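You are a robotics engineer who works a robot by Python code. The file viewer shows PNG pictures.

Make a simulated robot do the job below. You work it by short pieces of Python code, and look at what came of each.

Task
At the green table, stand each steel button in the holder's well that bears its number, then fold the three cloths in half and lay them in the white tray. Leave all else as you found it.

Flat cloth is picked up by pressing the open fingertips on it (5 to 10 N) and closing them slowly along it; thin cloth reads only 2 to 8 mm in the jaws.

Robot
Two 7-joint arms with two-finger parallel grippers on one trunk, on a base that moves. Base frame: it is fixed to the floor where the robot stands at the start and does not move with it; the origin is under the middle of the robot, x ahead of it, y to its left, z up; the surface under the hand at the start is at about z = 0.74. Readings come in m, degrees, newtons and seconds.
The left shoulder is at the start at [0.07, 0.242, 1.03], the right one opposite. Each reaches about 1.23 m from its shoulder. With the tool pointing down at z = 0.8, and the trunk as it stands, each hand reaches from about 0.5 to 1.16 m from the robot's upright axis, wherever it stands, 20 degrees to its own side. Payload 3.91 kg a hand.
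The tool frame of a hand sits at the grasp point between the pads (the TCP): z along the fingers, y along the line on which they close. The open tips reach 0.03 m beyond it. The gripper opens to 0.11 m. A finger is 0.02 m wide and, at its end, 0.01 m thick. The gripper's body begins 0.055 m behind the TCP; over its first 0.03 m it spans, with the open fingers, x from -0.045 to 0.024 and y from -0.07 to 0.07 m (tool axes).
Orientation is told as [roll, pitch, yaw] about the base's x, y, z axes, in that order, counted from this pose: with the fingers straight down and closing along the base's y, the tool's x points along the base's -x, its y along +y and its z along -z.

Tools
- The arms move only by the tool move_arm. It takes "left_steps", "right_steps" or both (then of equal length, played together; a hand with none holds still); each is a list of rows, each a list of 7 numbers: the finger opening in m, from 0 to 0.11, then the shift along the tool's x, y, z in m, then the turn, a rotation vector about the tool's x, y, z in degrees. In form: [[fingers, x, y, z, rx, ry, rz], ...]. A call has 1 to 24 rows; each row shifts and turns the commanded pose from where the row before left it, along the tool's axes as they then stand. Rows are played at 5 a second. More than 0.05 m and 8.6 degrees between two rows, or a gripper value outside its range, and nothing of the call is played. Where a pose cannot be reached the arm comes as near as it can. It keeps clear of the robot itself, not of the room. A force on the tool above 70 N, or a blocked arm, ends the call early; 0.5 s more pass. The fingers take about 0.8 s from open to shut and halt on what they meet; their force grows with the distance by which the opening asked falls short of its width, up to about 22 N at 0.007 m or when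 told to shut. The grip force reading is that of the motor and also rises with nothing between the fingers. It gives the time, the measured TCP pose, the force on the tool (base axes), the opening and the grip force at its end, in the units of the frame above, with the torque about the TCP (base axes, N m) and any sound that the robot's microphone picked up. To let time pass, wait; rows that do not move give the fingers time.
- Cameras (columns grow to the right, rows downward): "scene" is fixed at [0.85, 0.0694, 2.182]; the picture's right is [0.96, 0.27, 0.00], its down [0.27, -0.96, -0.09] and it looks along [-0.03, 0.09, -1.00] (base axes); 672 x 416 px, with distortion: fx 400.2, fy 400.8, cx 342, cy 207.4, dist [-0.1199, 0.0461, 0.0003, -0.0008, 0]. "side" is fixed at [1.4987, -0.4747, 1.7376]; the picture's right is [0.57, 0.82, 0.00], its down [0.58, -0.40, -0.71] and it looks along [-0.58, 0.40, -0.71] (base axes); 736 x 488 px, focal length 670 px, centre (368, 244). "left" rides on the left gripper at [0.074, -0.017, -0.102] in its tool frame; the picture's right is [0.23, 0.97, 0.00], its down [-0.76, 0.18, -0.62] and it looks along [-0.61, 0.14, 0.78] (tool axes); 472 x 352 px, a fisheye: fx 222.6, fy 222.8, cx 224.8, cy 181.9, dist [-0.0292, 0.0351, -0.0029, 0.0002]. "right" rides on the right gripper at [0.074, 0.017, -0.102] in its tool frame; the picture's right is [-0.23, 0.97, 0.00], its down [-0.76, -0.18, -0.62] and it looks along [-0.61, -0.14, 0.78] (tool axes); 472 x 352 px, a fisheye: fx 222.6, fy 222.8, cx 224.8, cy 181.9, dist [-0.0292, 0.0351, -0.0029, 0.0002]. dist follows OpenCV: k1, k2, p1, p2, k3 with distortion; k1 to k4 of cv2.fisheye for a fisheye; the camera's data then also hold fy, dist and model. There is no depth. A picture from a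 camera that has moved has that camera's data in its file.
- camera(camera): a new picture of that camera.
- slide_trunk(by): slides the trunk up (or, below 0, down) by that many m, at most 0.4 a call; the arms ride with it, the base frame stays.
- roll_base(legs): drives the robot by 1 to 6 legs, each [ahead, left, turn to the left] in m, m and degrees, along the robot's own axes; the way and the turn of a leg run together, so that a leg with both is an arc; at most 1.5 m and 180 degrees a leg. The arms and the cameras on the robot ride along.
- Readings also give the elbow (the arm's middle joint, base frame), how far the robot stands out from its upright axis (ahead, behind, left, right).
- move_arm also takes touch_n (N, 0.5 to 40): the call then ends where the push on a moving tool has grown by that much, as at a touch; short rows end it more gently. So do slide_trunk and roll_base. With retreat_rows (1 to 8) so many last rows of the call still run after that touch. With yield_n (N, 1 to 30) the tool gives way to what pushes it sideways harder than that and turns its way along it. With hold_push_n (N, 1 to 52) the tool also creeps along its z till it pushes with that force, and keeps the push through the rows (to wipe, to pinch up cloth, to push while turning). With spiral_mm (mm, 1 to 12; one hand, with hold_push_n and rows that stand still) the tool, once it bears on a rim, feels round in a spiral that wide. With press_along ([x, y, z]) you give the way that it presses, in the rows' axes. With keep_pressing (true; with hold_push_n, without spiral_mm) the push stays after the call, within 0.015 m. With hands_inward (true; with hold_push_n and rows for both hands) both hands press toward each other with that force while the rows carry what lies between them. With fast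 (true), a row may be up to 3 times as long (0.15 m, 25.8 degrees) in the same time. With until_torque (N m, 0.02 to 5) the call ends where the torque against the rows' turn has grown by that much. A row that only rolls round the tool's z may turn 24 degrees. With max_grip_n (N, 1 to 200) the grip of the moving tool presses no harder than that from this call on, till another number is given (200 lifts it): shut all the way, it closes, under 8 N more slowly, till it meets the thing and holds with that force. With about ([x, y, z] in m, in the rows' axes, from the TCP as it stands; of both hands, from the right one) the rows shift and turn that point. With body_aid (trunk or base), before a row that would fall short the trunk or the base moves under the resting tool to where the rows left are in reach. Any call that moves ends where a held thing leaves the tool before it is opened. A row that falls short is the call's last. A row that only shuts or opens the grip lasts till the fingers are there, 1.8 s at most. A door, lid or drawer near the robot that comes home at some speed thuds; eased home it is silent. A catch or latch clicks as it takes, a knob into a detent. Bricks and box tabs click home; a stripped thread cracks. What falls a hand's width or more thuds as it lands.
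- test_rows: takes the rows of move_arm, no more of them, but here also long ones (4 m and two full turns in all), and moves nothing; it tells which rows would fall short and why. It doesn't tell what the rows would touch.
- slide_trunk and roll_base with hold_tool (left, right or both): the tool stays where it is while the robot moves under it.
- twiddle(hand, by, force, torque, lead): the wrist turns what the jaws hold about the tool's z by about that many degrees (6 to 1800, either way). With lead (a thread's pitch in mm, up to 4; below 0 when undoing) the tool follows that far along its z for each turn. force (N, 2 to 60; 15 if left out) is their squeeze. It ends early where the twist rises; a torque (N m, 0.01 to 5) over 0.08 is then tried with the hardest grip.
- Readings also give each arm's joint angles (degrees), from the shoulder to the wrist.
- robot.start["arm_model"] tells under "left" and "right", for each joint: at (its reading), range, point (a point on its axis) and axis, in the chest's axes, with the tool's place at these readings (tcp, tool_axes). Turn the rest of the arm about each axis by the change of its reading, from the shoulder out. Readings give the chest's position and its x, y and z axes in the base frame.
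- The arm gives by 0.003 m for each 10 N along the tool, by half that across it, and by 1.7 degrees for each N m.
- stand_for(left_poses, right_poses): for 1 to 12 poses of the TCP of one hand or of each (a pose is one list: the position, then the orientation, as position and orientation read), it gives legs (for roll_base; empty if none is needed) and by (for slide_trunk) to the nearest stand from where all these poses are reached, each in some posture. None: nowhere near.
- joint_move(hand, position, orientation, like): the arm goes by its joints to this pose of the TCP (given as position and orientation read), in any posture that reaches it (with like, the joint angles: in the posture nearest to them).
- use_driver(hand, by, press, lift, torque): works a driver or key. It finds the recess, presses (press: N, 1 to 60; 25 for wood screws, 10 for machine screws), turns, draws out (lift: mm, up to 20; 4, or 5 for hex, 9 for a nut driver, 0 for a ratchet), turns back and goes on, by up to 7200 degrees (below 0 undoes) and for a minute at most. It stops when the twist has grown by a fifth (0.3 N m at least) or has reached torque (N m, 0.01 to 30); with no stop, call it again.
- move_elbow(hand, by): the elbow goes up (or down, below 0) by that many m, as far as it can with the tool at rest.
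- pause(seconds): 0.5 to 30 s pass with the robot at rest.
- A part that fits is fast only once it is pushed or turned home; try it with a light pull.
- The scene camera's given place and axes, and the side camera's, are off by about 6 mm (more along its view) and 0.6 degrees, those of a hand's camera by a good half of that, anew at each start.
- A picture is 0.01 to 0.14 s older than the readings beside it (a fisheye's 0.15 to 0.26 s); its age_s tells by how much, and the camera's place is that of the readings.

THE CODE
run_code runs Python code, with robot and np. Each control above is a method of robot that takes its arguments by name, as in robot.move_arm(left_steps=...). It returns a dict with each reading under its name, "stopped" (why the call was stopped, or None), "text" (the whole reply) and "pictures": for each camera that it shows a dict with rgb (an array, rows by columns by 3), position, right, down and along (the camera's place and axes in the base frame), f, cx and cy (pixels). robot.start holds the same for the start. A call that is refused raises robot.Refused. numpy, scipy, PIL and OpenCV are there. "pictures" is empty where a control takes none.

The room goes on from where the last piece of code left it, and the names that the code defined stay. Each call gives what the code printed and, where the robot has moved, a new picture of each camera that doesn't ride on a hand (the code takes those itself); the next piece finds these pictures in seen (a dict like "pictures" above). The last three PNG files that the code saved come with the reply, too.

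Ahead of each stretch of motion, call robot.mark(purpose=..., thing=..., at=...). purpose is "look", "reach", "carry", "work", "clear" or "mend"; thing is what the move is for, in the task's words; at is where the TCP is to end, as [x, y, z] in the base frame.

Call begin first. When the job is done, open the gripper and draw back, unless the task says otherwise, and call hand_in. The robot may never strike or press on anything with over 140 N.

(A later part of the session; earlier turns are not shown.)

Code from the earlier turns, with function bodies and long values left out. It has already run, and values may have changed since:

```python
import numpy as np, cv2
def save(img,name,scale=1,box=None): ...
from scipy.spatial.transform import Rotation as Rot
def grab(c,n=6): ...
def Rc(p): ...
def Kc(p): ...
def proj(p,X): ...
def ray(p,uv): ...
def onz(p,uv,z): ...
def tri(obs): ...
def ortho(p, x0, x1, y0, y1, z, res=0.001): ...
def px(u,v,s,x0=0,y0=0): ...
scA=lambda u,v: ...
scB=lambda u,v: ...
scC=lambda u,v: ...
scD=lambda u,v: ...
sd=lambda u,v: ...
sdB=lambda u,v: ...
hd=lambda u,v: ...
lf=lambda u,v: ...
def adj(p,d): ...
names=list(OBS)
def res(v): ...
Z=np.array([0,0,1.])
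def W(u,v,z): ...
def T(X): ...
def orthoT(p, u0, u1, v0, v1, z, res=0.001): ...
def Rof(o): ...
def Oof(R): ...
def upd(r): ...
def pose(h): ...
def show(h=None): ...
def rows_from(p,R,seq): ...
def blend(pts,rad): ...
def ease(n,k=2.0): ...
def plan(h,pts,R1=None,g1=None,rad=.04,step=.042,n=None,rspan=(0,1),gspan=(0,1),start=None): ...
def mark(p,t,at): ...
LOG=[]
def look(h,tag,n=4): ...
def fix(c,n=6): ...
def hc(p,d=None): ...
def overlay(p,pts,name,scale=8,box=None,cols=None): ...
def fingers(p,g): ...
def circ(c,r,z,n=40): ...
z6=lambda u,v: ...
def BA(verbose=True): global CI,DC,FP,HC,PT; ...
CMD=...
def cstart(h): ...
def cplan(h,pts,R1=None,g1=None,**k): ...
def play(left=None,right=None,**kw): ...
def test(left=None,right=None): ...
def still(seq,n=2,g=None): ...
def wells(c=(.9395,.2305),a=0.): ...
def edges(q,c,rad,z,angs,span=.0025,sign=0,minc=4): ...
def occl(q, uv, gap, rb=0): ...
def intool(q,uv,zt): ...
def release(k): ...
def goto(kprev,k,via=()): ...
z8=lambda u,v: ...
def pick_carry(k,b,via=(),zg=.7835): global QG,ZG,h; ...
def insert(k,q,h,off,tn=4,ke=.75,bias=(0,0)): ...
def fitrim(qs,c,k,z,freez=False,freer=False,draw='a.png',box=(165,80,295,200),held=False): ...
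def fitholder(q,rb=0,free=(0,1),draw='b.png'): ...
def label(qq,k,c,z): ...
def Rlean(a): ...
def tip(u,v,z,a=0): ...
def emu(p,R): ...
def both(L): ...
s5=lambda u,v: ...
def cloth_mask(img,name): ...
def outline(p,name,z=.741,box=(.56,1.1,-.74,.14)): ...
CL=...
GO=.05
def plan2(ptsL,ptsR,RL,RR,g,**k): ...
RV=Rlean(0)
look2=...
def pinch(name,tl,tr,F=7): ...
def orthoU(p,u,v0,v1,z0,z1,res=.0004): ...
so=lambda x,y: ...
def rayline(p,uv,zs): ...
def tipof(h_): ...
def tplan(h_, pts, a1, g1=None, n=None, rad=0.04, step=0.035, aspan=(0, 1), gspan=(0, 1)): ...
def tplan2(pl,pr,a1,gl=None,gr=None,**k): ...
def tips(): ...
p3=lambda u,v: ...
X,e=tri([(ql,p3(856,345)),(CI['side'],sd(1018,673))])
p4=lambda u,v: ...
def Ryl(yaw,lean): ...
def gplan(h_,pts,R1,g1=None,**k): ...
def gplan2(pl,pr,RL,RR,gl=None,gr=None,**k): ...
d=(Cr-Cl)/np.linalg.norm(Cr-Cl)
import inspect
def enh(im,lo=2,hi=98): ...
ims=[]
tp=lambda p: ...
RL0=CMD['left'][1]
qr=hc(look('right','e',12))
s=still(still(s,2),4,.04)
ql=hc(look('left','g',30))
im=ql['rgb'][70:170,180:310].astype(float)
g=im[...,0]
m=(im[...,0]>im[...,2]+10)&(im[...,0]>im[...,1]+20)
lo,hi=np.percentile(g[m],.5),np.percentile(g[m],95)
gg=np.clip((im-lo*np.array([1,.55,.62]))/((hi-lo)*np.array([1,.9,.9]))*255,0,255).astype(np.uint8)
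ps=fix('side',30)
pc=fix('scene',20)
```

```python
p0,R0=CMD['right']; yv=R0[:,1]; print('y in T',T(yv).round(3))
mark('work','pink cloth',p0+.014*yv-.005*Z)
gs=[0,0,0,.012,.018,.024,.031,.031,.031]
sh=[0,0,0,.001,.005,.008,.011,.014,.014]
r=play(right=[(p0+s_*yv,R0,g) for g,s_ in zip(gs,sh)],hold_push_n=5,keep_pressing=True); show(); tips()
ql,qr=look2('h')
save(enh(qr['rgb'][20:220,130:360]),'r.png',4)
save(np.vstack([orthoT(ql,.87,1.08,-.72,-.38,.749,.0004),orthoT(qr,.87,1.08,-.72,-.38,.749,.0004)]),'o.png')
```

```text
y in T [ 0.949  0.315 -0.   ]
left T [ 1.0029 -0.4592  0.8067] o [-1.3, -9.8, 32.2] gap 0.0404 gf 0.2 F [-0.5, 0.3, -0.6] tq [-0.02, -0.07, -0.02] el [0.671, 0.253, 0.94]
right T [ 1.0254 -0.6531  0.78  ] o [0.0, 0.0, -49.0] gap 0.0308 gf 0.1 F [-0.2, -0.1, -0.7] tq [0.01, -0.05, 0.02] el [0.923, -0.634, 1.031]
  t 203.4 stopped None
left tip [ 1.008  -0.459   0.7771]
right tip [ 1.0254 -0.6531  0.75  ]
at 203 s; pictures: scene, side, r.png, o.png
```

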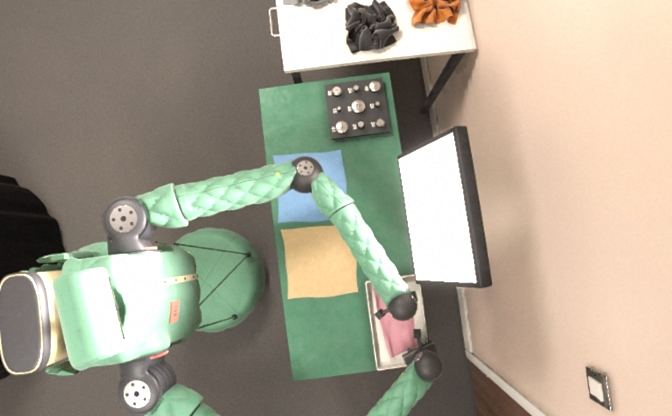

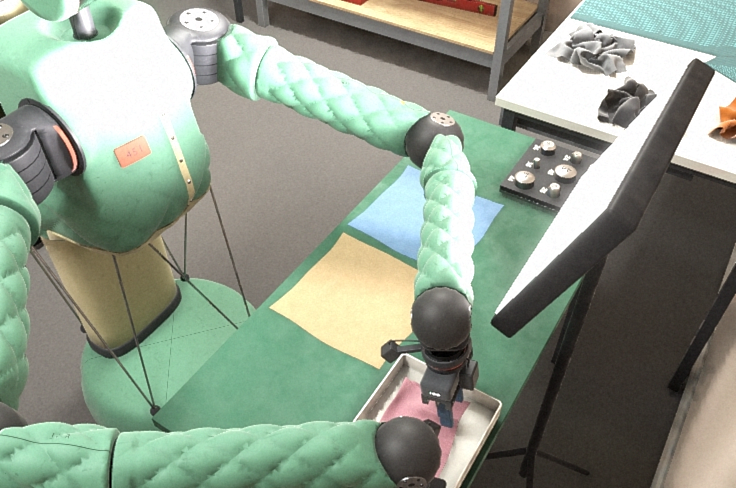

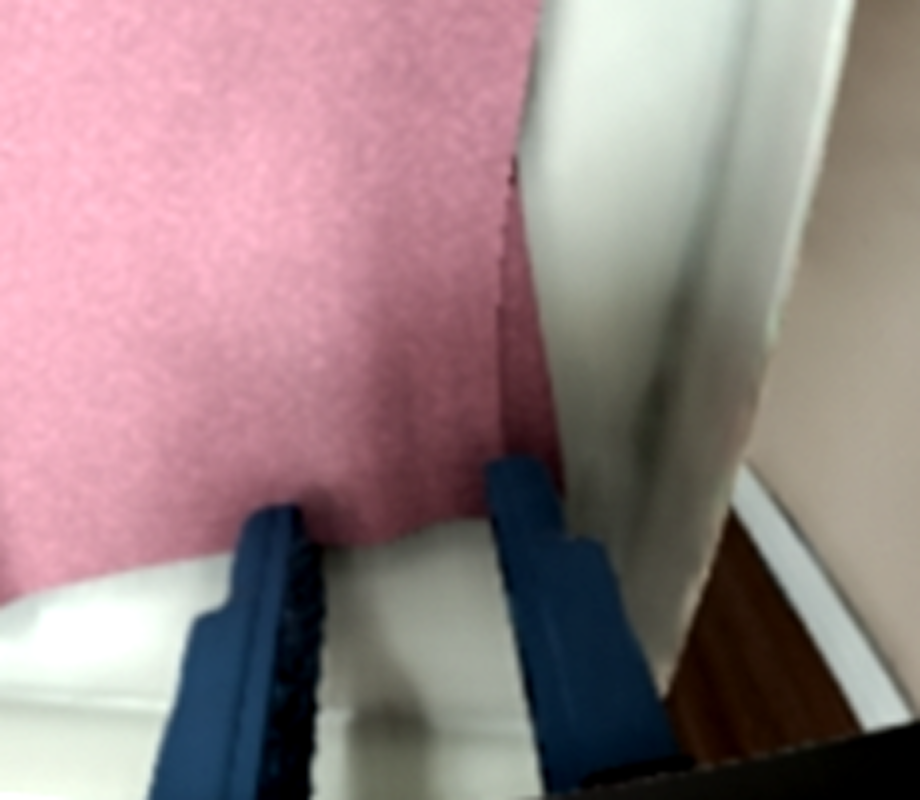

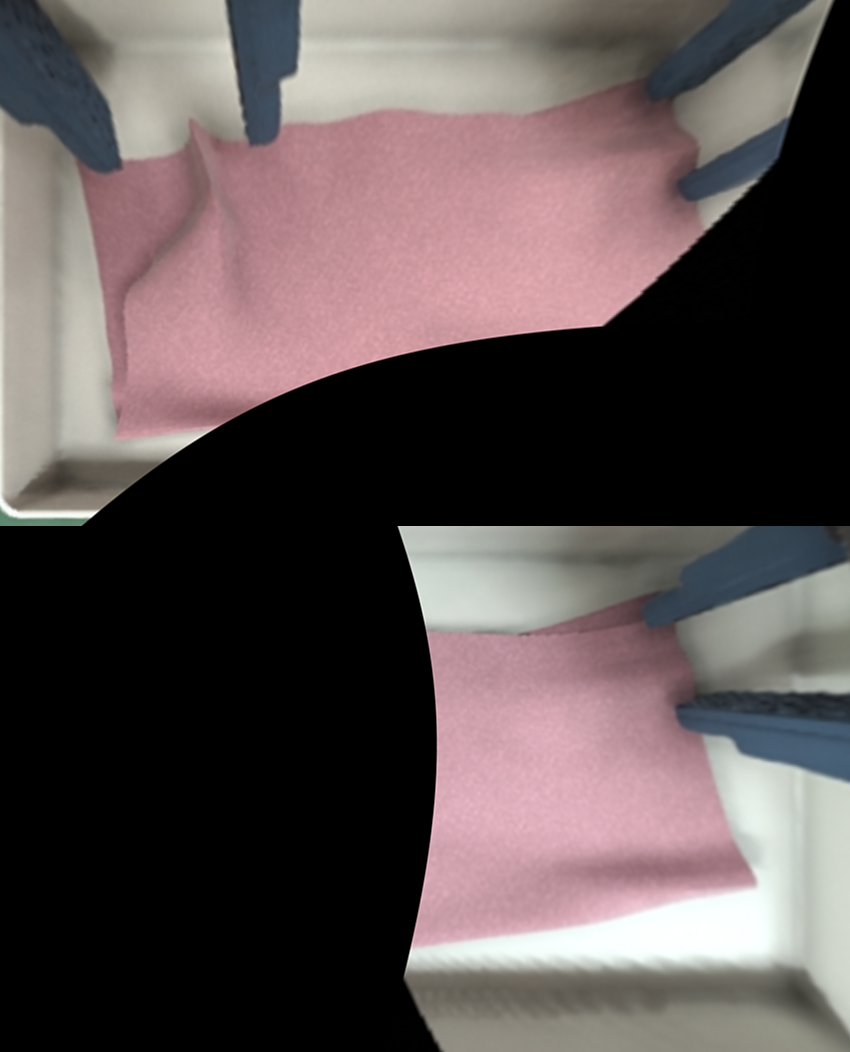

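```python
q1=hc(look('left','i',12))
mark('mend','pink cloth',W(1.003,-.474,.800))
s=still(gplan('left',[(1.009,-.474,.7735)],RL0,.04,n=2),3)
play(s); tips()
q2=hc(look('left','j',20))
save(np.hstack([enh(q1['rgb'][70:170,180:310]),enh(q2['rgb'][70:170,180:310])]),'l.png',7)
for q in (q1,q2): print(T(np.array(q['position'])).round(4))
```

```text
left tip [ 1.0076 -0.4732  0.7711]
right tip [ 1.0249 -0.6529  0.7466]
[ 0.9184 -0.4898  0.8944]
[ 0.9182 -0.5041  0.8885]
at 205 s; pictures: scene, side, l.png
```

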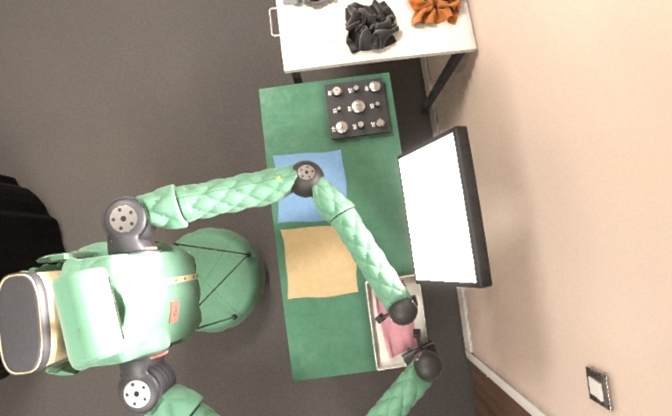

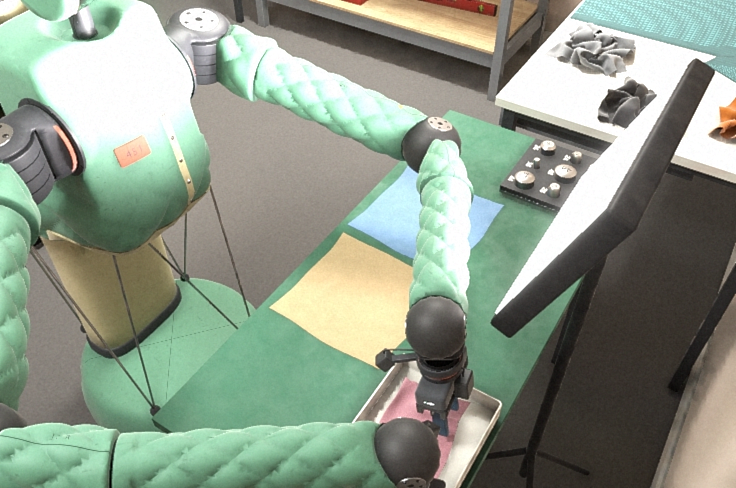

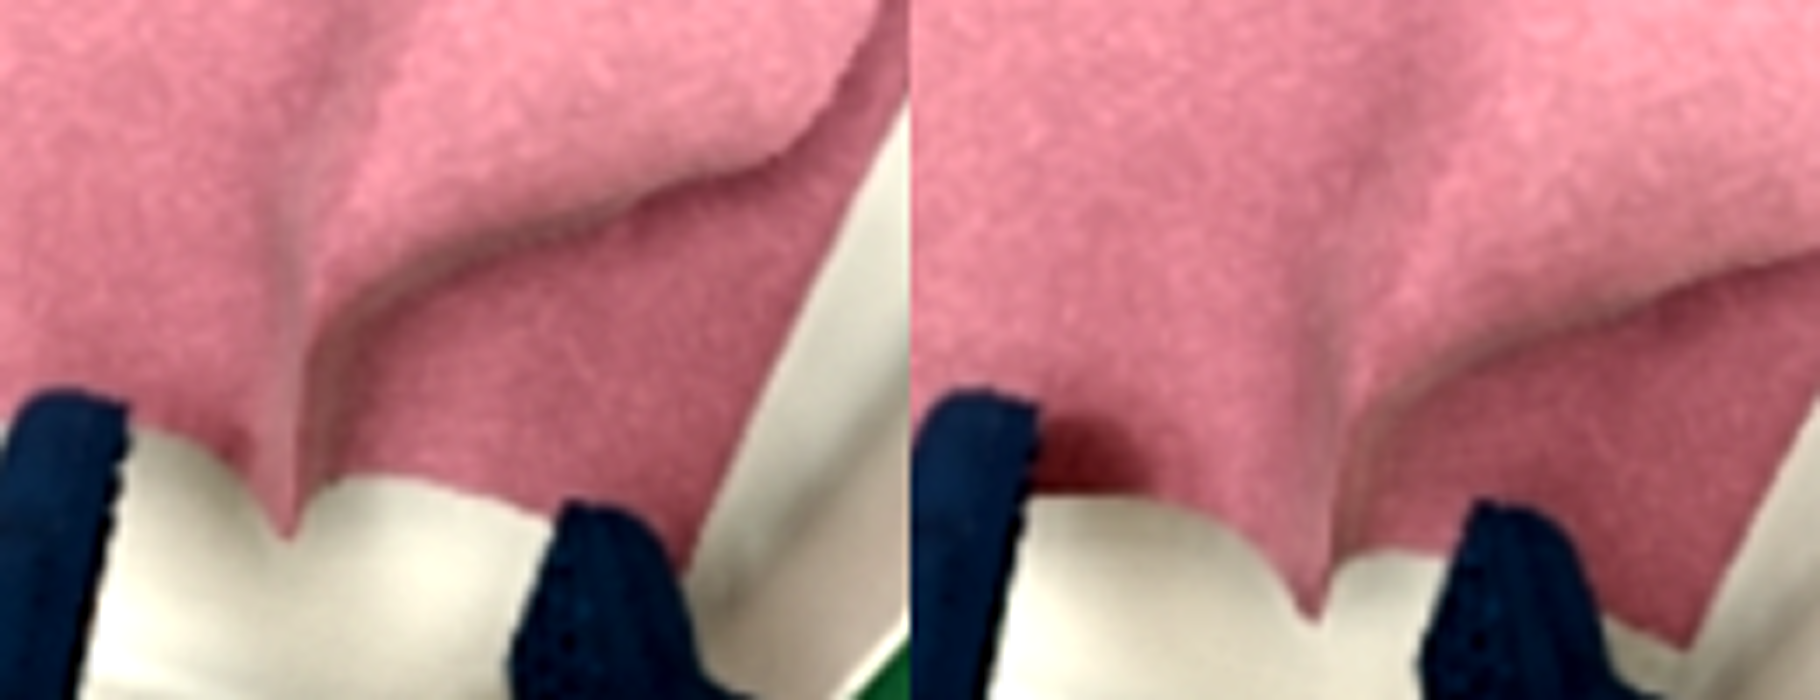

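```python
L=[p for p in LOG if p['hand']=='left']
def last(tag): return hc([p for p in L if p['tag']==tag][-1])
c1=px(288,541,7,180,70); c2=px(1315-910,622,7,180,70)
print(c1,c2)
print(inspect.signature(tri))
X=tri([q1,q2],[c1,c2]); print(X)
def cont(im):
    g=im[...,0].astype(float); m=(im[...,0].astype(int)>im[...,1].astype(int)+25)
    lo,hi=np.percentile(g[m],2),np.percentile(g[m],80)
    o=np.clip((g-lo)/(hi-lo)*220,0,220); o[~m]=255
    return np.dstack([o]*3).astype(np.uint8)
ims=[cont(orthoT(q,.94,1.05,-.51,-.40,.747,.00025)) for q in (last('b'),last('c'),last('g'),q2)]
save(np.vstack([np.hstack(ims[:2]),np.hstack(ims[2:])]),'o.png',1.5)
```

```text
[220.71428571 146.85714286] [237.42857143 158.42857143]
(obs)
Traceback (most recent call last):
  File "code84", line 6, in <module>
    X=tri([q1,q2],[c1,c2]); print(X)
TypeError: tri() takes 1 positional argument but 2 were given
at 205 s; pictures: none, as the robot has not moved
```

```python
X=tri([(q1,c1),(q2,c2)]); print(X)
X=X[0] if isinstance(X,tuple) else X; print(T(X))
def cont(im):
    g=im[...,0].astype(float); m=(im[...,0].astype(int)>im[...,1].astype(int)+25)
    lo,hi=np.percentile(g[m],2),np.percentile(g[m],80)
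    o=np.clip((g-lo)/(hi-lo)*220,0,220); o[~m]=255
    return np.dstack([o]*3).astype(np.uint8)
ims=[cont(orthoT(q,.94,1.05,-.51,-.40,.747,.00025)) for q in (last('b'),last('c'),last('g'),q2)]
save(np.vstack([np.hstack(ims[:2]),np.hstack(ims[2:])]),'o.png',1.5)
```

```text
(array([ 1.11938047, -0.03140276,  0.76362576]), [array([-0. ,  0.1]), array([ 0. , -0.1])])
[ 1.02135556 -0.45916403  0.76362576]
at 205 s; pictures: o.png
```

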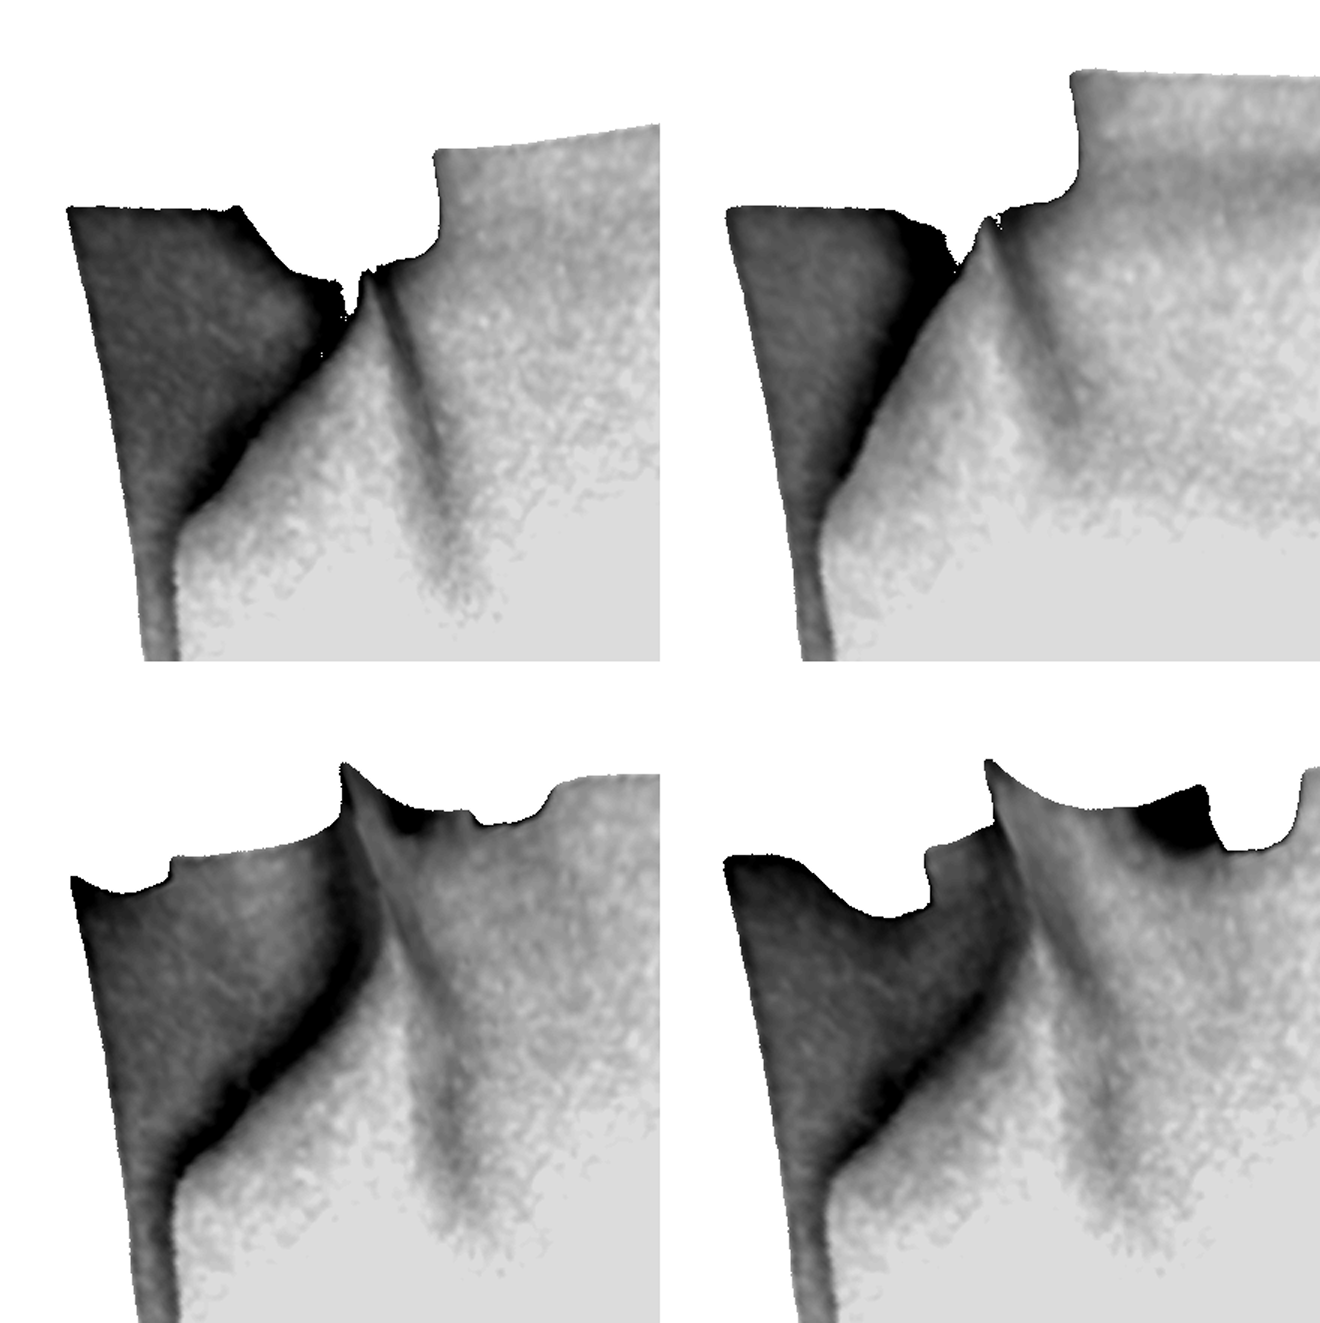

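```python
ps=fix('side',40); save(enh(ps['rgb'][395:445,425:480]),'s.png',18)
q3=hc(look('left','k',60))
def cont2(im,a=1,b=70):
    g=im.astype(float).mean(2); m=(im[...,0].astype(int)>im[...,1].astype(int)+10)
    lo,hi=np.percentile(g[m],a),np.percentile(g[m],b)
    return np.dstack([np.clip((g-lo)/(hi-lo)*255,0,255)]*3).astype(np.uint8)
A=q1['rgb'][100:160,210:285]; B=q3['rgb'][110:170,225:300]
save(np.vstack([np.hstack([cont2(A),cont2(B)]),np.hstack([enh(A,5,75),enh(B,5,75)])]),'l.png',11)
```

```text
at 205 s; pictures: s.png, l.png
```

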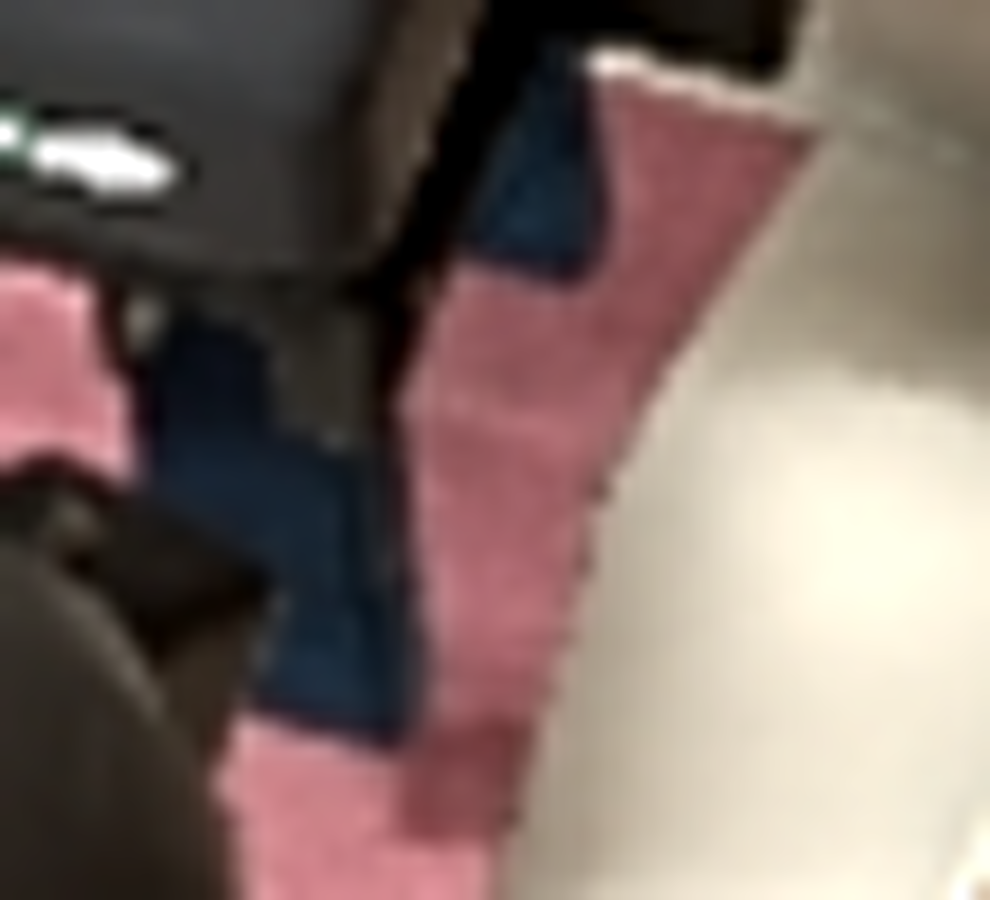

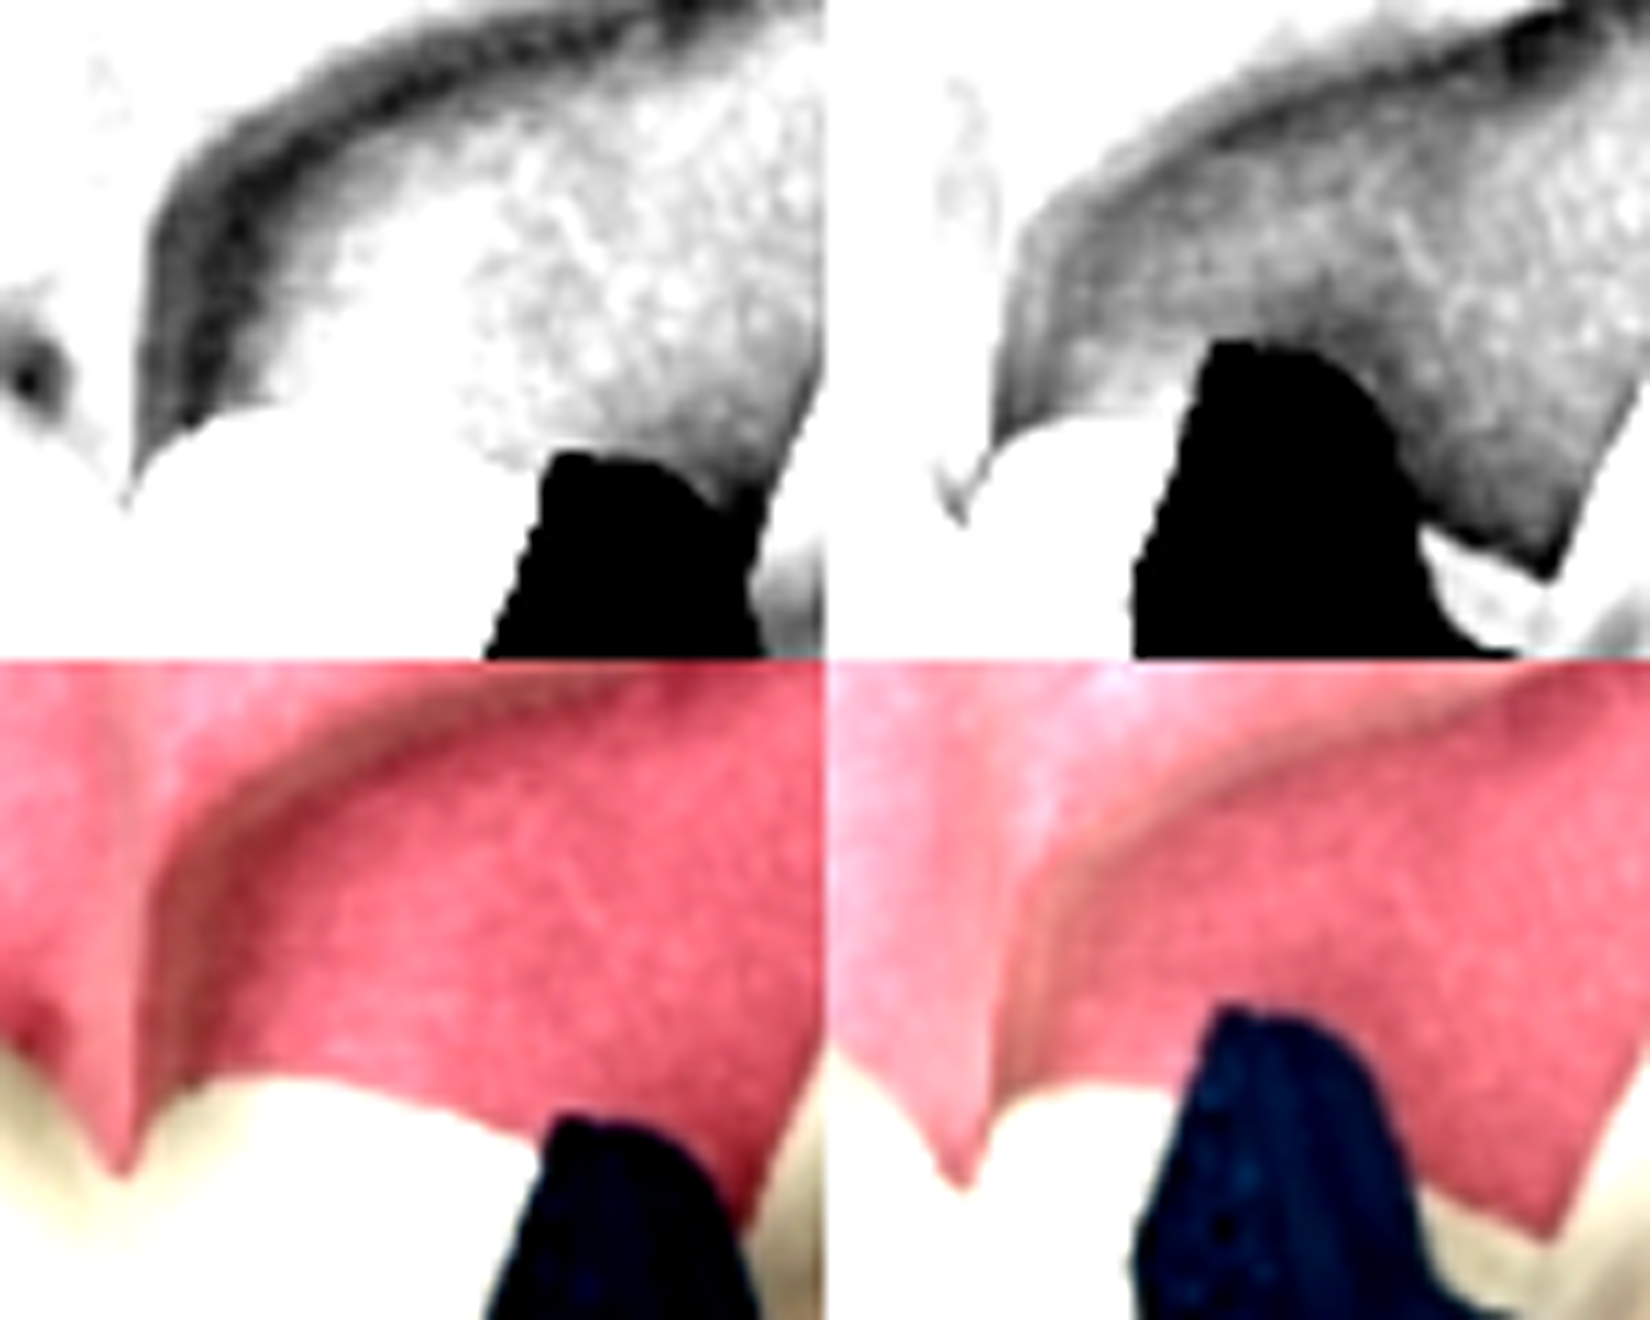

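```python
RL1=Ryl(9.4,14)
mark('mend','pink cloth',W(1.014,-.473,.783))
s=gplan('left',[(1.0205,-.4725,.770),(1.0215,-.4725,.7565)],RL1,.04,n=3,rad=.006)
play(s); tips()
p0,R0=CMD['left']; d=W(.001,.011,0)
gs=[.04,.04,.04,.04,.045,.051,.057,.062,.062,.062]
sh=[0,0,0,0,.1,.35,.62,.88,1,1]
r=play([(p0+s_*d,R0,g) for g,s_ in zip(gs,sh)],hold_push_n=3); show(); tips()
robot.pause(seconds=.5)
ql=hc(look('left','m',20))
save(enh(ql['rgb'][10:220,150:390]),'l.png',4)
save(orthoT(ql,.87,1.08,-.72,-.38,.749,.0004),'o.png')
```

```text
Traceback (most recent call last):
  File "code87", line 4, in <module>
    play(s); tips()
    ~~~~^^^
  File "code14", line 9, in play
    r=upd(robot.move_arm(**a,**kw))
          ~~~~~~~~~~~~~~^^^^^^^^^^
Refused: row 1 steps farther than a row can; nothing moved
at 205 s; pictures: scene, side
```

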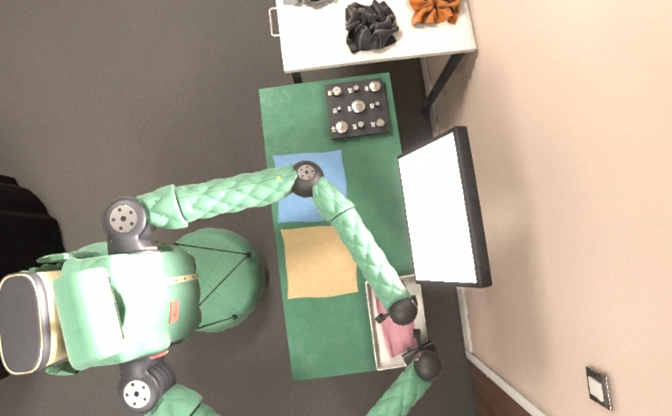

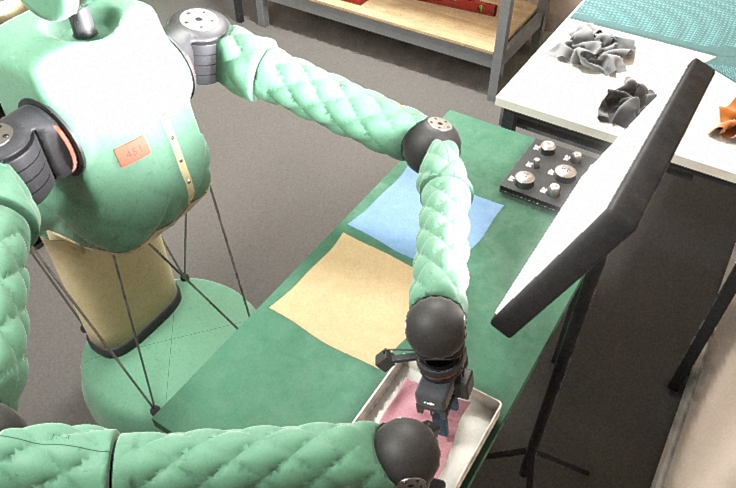

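```python
print(R0.round(3))
import types
used=set()
for n_,f_ in list(globals().items()):
    if isinstance(f_,types.FunctionType) and f_.__globals__ is globals():
        def names(c):
            s=set(c.co_names)
            for k in c.co_consts:
                if isinstance(k,types.CodeType): s|=names(k)
            return s
        for x in names(f_.__code__):
            if x in globals() and not callable(globals()[x]) and not isinstance(globals()[x],types.ModuleType): used.add((x,n_))
from collections import defaultdict
dd_=defaultdict(list)
for x,n_ in used: dd_[x].append(n_)
print(dict(dd_))
```

```text
[[-0.656  0.755 -0.   ]
 [ 0.755  0.656 -0.   ]
 [ 0.    -0.    -1.   ]]
{'ST': ['pose', 'insert', 'upd', 'pick_carry', 'look', 'show'], 'CMD': ['gplan', 'tipof', 'cstart', 'goto', 'tplan', 'pick_carry', 'insert', 'play', 'release', 'test', 'pinch'], 'r_': ['BA', 'goto', 'edges', 'pick_carry', 'insert', 'plan', 'fitrim', 'hc'], 'robot': ['mark', 'play', 'test', 'grab'], 'Z': ['W', 'orthoU', 'orthoT'], 'HP': ['pick_carry', 'fitholder', '_fh'], 'FP': ['fitrim', 'wells', 'BA', 'goto', 'pick_carry'], 'IM': ['BA'], 'V': ['W', 'Ryl', 'orthoU', 'edges', 'T', 'Rlean', 'orthoT'], 'U': ['W', 'orthoU', 'edges', 'orthoT', 'T'], 'RY': ['pick_carry', 'goto'], 'OBS': ['res', 'BA'], 'x': ['BA', 'fitrim', '_fh'], 'BS': ['emu'], 'S0': ['res', 'BA'], 'FO': ['BA'], 'RV': ['pinch'], 'GR': ['insert', 'plan', 'tplan', 'play', 'gplan', 'cstart'], 'cams': ['res', 'BA'], 'CI': ['BA'], 'GO': ['pinch'], 'si': ['so'], 'HC': ['BA', 'hc'], 'FILLED': ['_fh'], 'L': ['last'], 'DC': ['fix', 'BA'], 'flat': ['res'], 'R0': ['Rof', 'Oof'], 'h': ['pick_carry'], 'LOG': ['look'], 'ZG': ['pick_carry', 'insert'], 'PT': ['BA'], 'GRID': ['wells'], 'Rb': ['emu'], 'BP': ['goto']}
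at 205 s; pictures: none, as the robot has not moved
```

```python
R0=np.diag([-1.,1,-1]); CMD['right']=pose('right')
print(np.degrees(Rot.from_matrix(Ryl(9.4,10).T@CMD['left'][1]).magnitude()), np.degrees(Rot.from_matrix(pose('left')[1].T@CMD['left'][1]).magnitude()))
RL1=Ryl(9.4,14)
assert np.degrees(Rot.from_matrix(RL1.T@CMD['left'][1]).magnitude())<6
mark('mend','pink cloth',W(1.014,-.473,.783))
s=gplan('left',[(1.0205,-.4725,.770),(1.0215,-.4725,.7565)],RL1,.04,n=3,rad=.006)
play(s); tips()
pa,Ra=CMD['left']; dv=W(.001,.011,0)
gs=[.04,.04,.04,.04,.04,.045,.051,.057,.062,.062,.062]
sh=[0,0,0,0,0,.1,.35,.62,.88,1,1]
r=play([(pa+s_*dv,Ra,g) for g,s_ in zip(gs,sh)],hold_push_n=3); show(); tips()
ql=hc(look('left','m',20))
save(enh(ql['rgb'][10:220,150:390]),'l.png',4)
save(orthoT(ql,.87,1.08,-.72,-.38,.749,.0004),'o.png')
```

```text
0.03580105482733951 0.37686468908545
left tip [ 1.0201 -0.4715  0.7534]
right tip [ 1.0249 -0.653   0.7467]
left T [ 1.0152 -0.4612  0.7794] o [-1.9, -13.8, 32.2] gap 0.0617 gf 0.5 F [-0.5, 0.5, -0.3] tq [-0.02, -0.06, -0.02] el [0.67, 0.251, 0.926]
right T [ 1.0252 -0.6529  0.7767] o [0.0, 0.1, -49.0] gap 0.0308 gf 0.0 F [-1.0, -0.9, 4.8] tq [0.01, 0.0, 0.03] el [0.924, -0.634, 1.029]
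  t 208.4 stopped None
left tip [ 1.0225 -0.461   0.7503]
right tip [ 1.0252 -0.6529  0.7467]
at 208 s; pictures: scene, side, l.png, o.png
```

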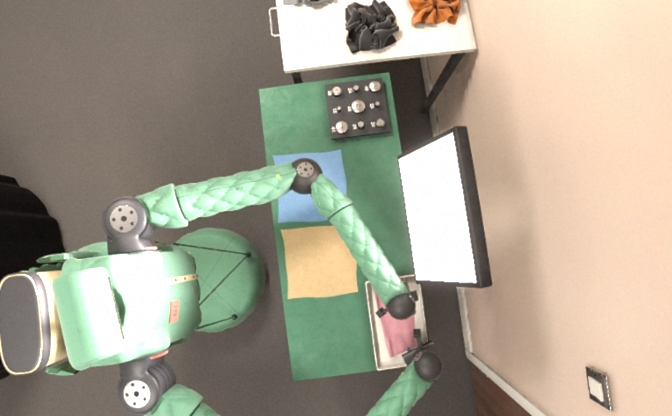

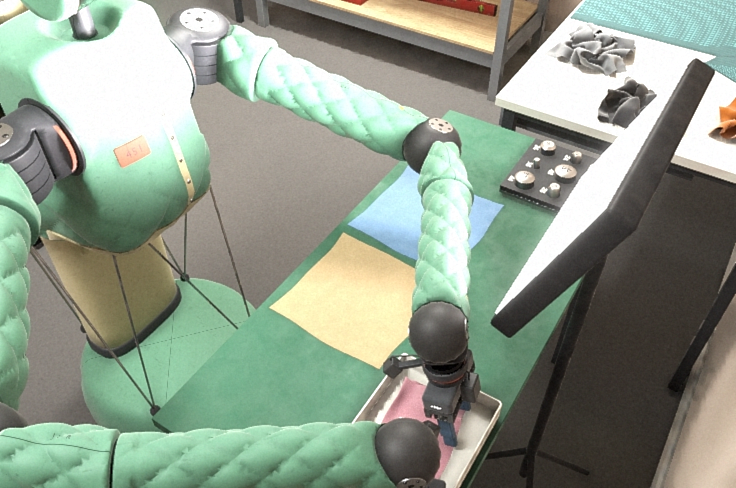

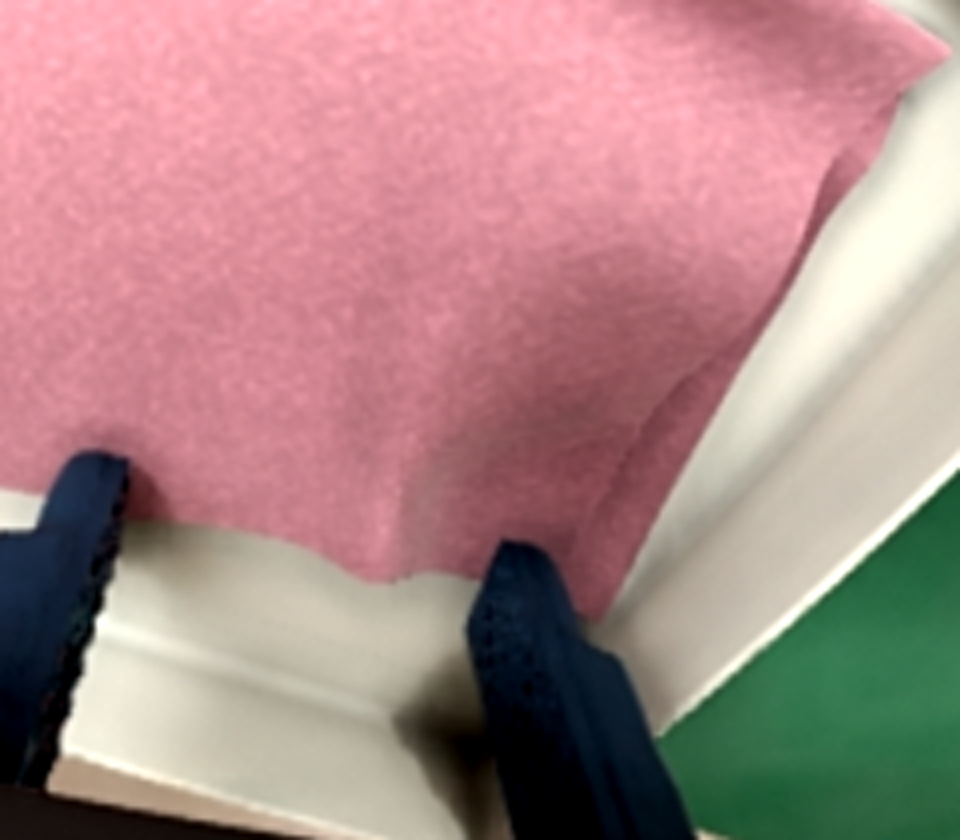

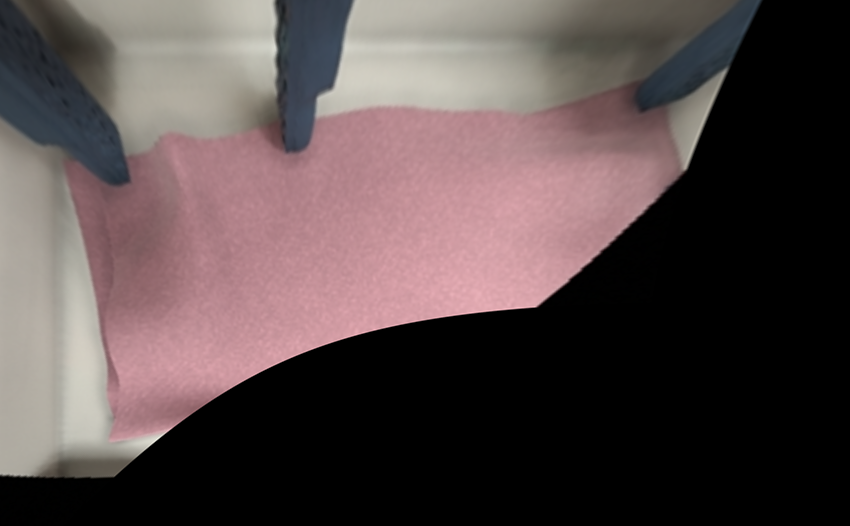

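```python
pc=fix('scene',8)
save(orthoT(pc,.55,.92,-.48,.14,.741,.001),'y.png')
tl,tr=CL['yellow'] if isinstance(CL['yellow'],(list,tuple)) else (None,None)
print(CL)
sl,sr=gplan2([(1.019,-.461,.805),(.90,-.42,.825),(.7295,-.201,.815),(.7295,-.201,.778)],
             [(1.025,-.653,.805),(.90,-.615,.825),(.727,-.412,.815),(.727,-.412,.778)],RV,RV,GO,GO,rad=.035,rspan=(.2,.95),gspan=(.15,.6))
print(len(sl))
for a_,b_ in zip(sl,sr): print(T(a_[0]+.03*a_[1][:,2]).round(3),T(b_[0]+.03*b_[1][:,2]).round(3),round(a_[2],3),round(b_[2],3))
print(test(sl,sr))
```

```text
{'pink': {'left': (0.7295, -0.474), 'right': (0.729, -0.683)}, 'yellow': {'left': (0.7295, -0.201), 'right': (0.727, -0.412)}, 'blue': {'left': (0.731, 0.071), 'right': (0.7245, -0.139)}}
19
[ 1.022 -0.461  0.759] [ 1.025 -0.653  0.755] 0.062 0.031
[ 1.02  -0.461  0.78 ] [ 1.025 -0.653  0.777] 0.062 0.031
[ 1.006 -0.456  0.803] [ 1.014 -0.65   0.801] 0.062 0.031
[ 0.981 -0.448  0.811] [ 0.99  -0.642  0.811] 0.061 0.032
[ 0.955 -0.439  0.816] [ 0.964 -0.634  0.815] 0.06 0.035
[ 0.93 -0.43  0.82] [ 0.938 -0.627  0.819] 0.058 0.037
[ 0.906 -0.418  0.823] [ 0.913 -0.617  0.822] 0.057 0.04
[ 0.885 -0.4    0.824] [ 0.89  -0.602  0.824] 0.055 0.042
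[ 0.868 -0.378  0.823] [ 0.872 -0.582  0.823] 0.053 0.045
[ 0.851 -0.357  0.822] [ 0.854 -0.561  0.822] 0.052 0.047
[ 0.834 -0.335  0.821] [ 0.836 -0.54   0.821] 0.05 0.049
[ 0.817 -0.313  0.82 ] [ 0.819 -0.519  0.82 ] 0.05 0.05
[ 0.8   -0.292  0.819] [ 0.801 -0.499  0.819] 0.05 0.05
[ 0.783 -0.27   0.818] [ 0.783 -0.478  0.818] 0.05 0.05
[ 0.766 -0.248  0.817] [ 0.765 -0.457  0.817] 0.05 0.05
[ 0.749 -0.227  0.816] [ 0.748 -0.436  0.816] 0.05 0.05
[ 0.734 -0.207  0.806] [ 0.732 -0.417  0.806] 0.05 0.05
[ 0.73  -0.201  0.786] [ 0.727 -0.412  0.786] 0.05 0.05
[ 0.73  -0.201  0.778] [ 0.727 -0.412  0.778] 0.05 0.05
every row is in reach
at 208 s; pictures: scene, side, y.png
```

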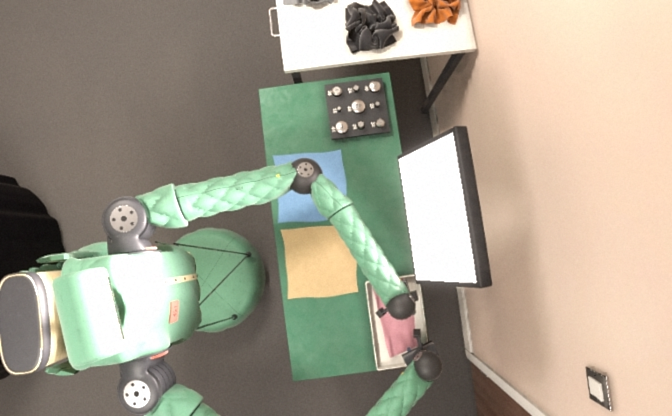

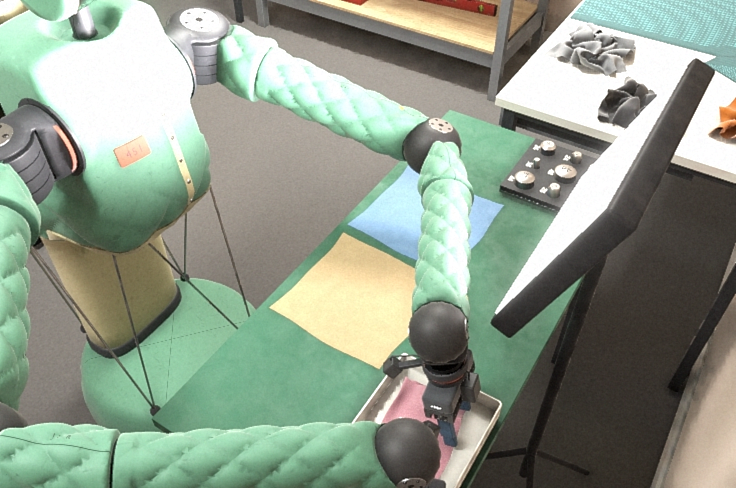

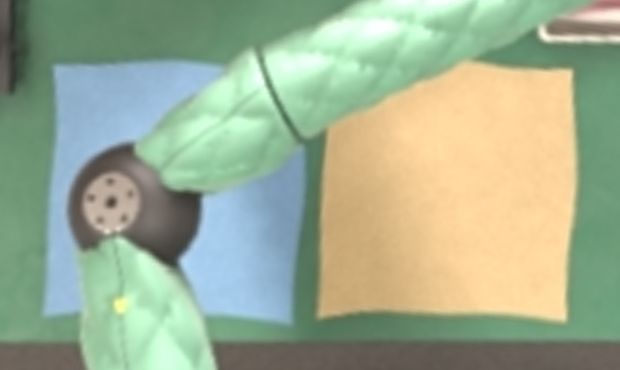

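```python
mark('clear','pink cloth',sl[2][0])
r=play(still(sl,3)[:3],still(sr,3)[:3]) if False else None
mark('reach','yellow cloth',sl[-1][0])
r=play(still(sl,3),still(sr,3)); show(); tips()
ql,qr=look2('yh')
save(np.hstack([ql['rgb'],qr['rgb']]),'h.png',2)
save(np.hstack([orthoT(ql,.57,.89,-.46,-.15,.741,.0005),orthoT(qr,.57,.89,-.46,-.15,.741,.0005)]),'o.png')
pc=fix('scene',10); ps=fix('side',10)
save(np.hstack([orthoT(ps,.85,1.12,-.75,-.35,.748,.0006),orthoT(pc,.85,1.12,-.75,-.35,.748,.0006)]),'t.png')
```

```text
left T [ 0.7292 -0.202   0.8063] o [0.1, -0.2, -67.2] gap 0.0516 gf 0.0 F [0.0, 0.2, -0.5] tq [-0.05, 0.01, 0.0] el [0.419, 0.468, 0.947]
right T [ 0.727  -0.4135  0.8054] o [-0.1, 0.1, -67.4] gap 0.0498 gf 0.1 F [-0.1, -0.2, -0.6] tq [0.02, -0.02, 0.02] el [0.934, -0.592, 1.047]
  t 213.6 stopped None
left tip [ 0.7292 -0.2021  0.7763]
right tip [ 0.727  -0.4135  0.7754]
at 214 s; pictures: scene, side, h.png, o.png, t.png
```

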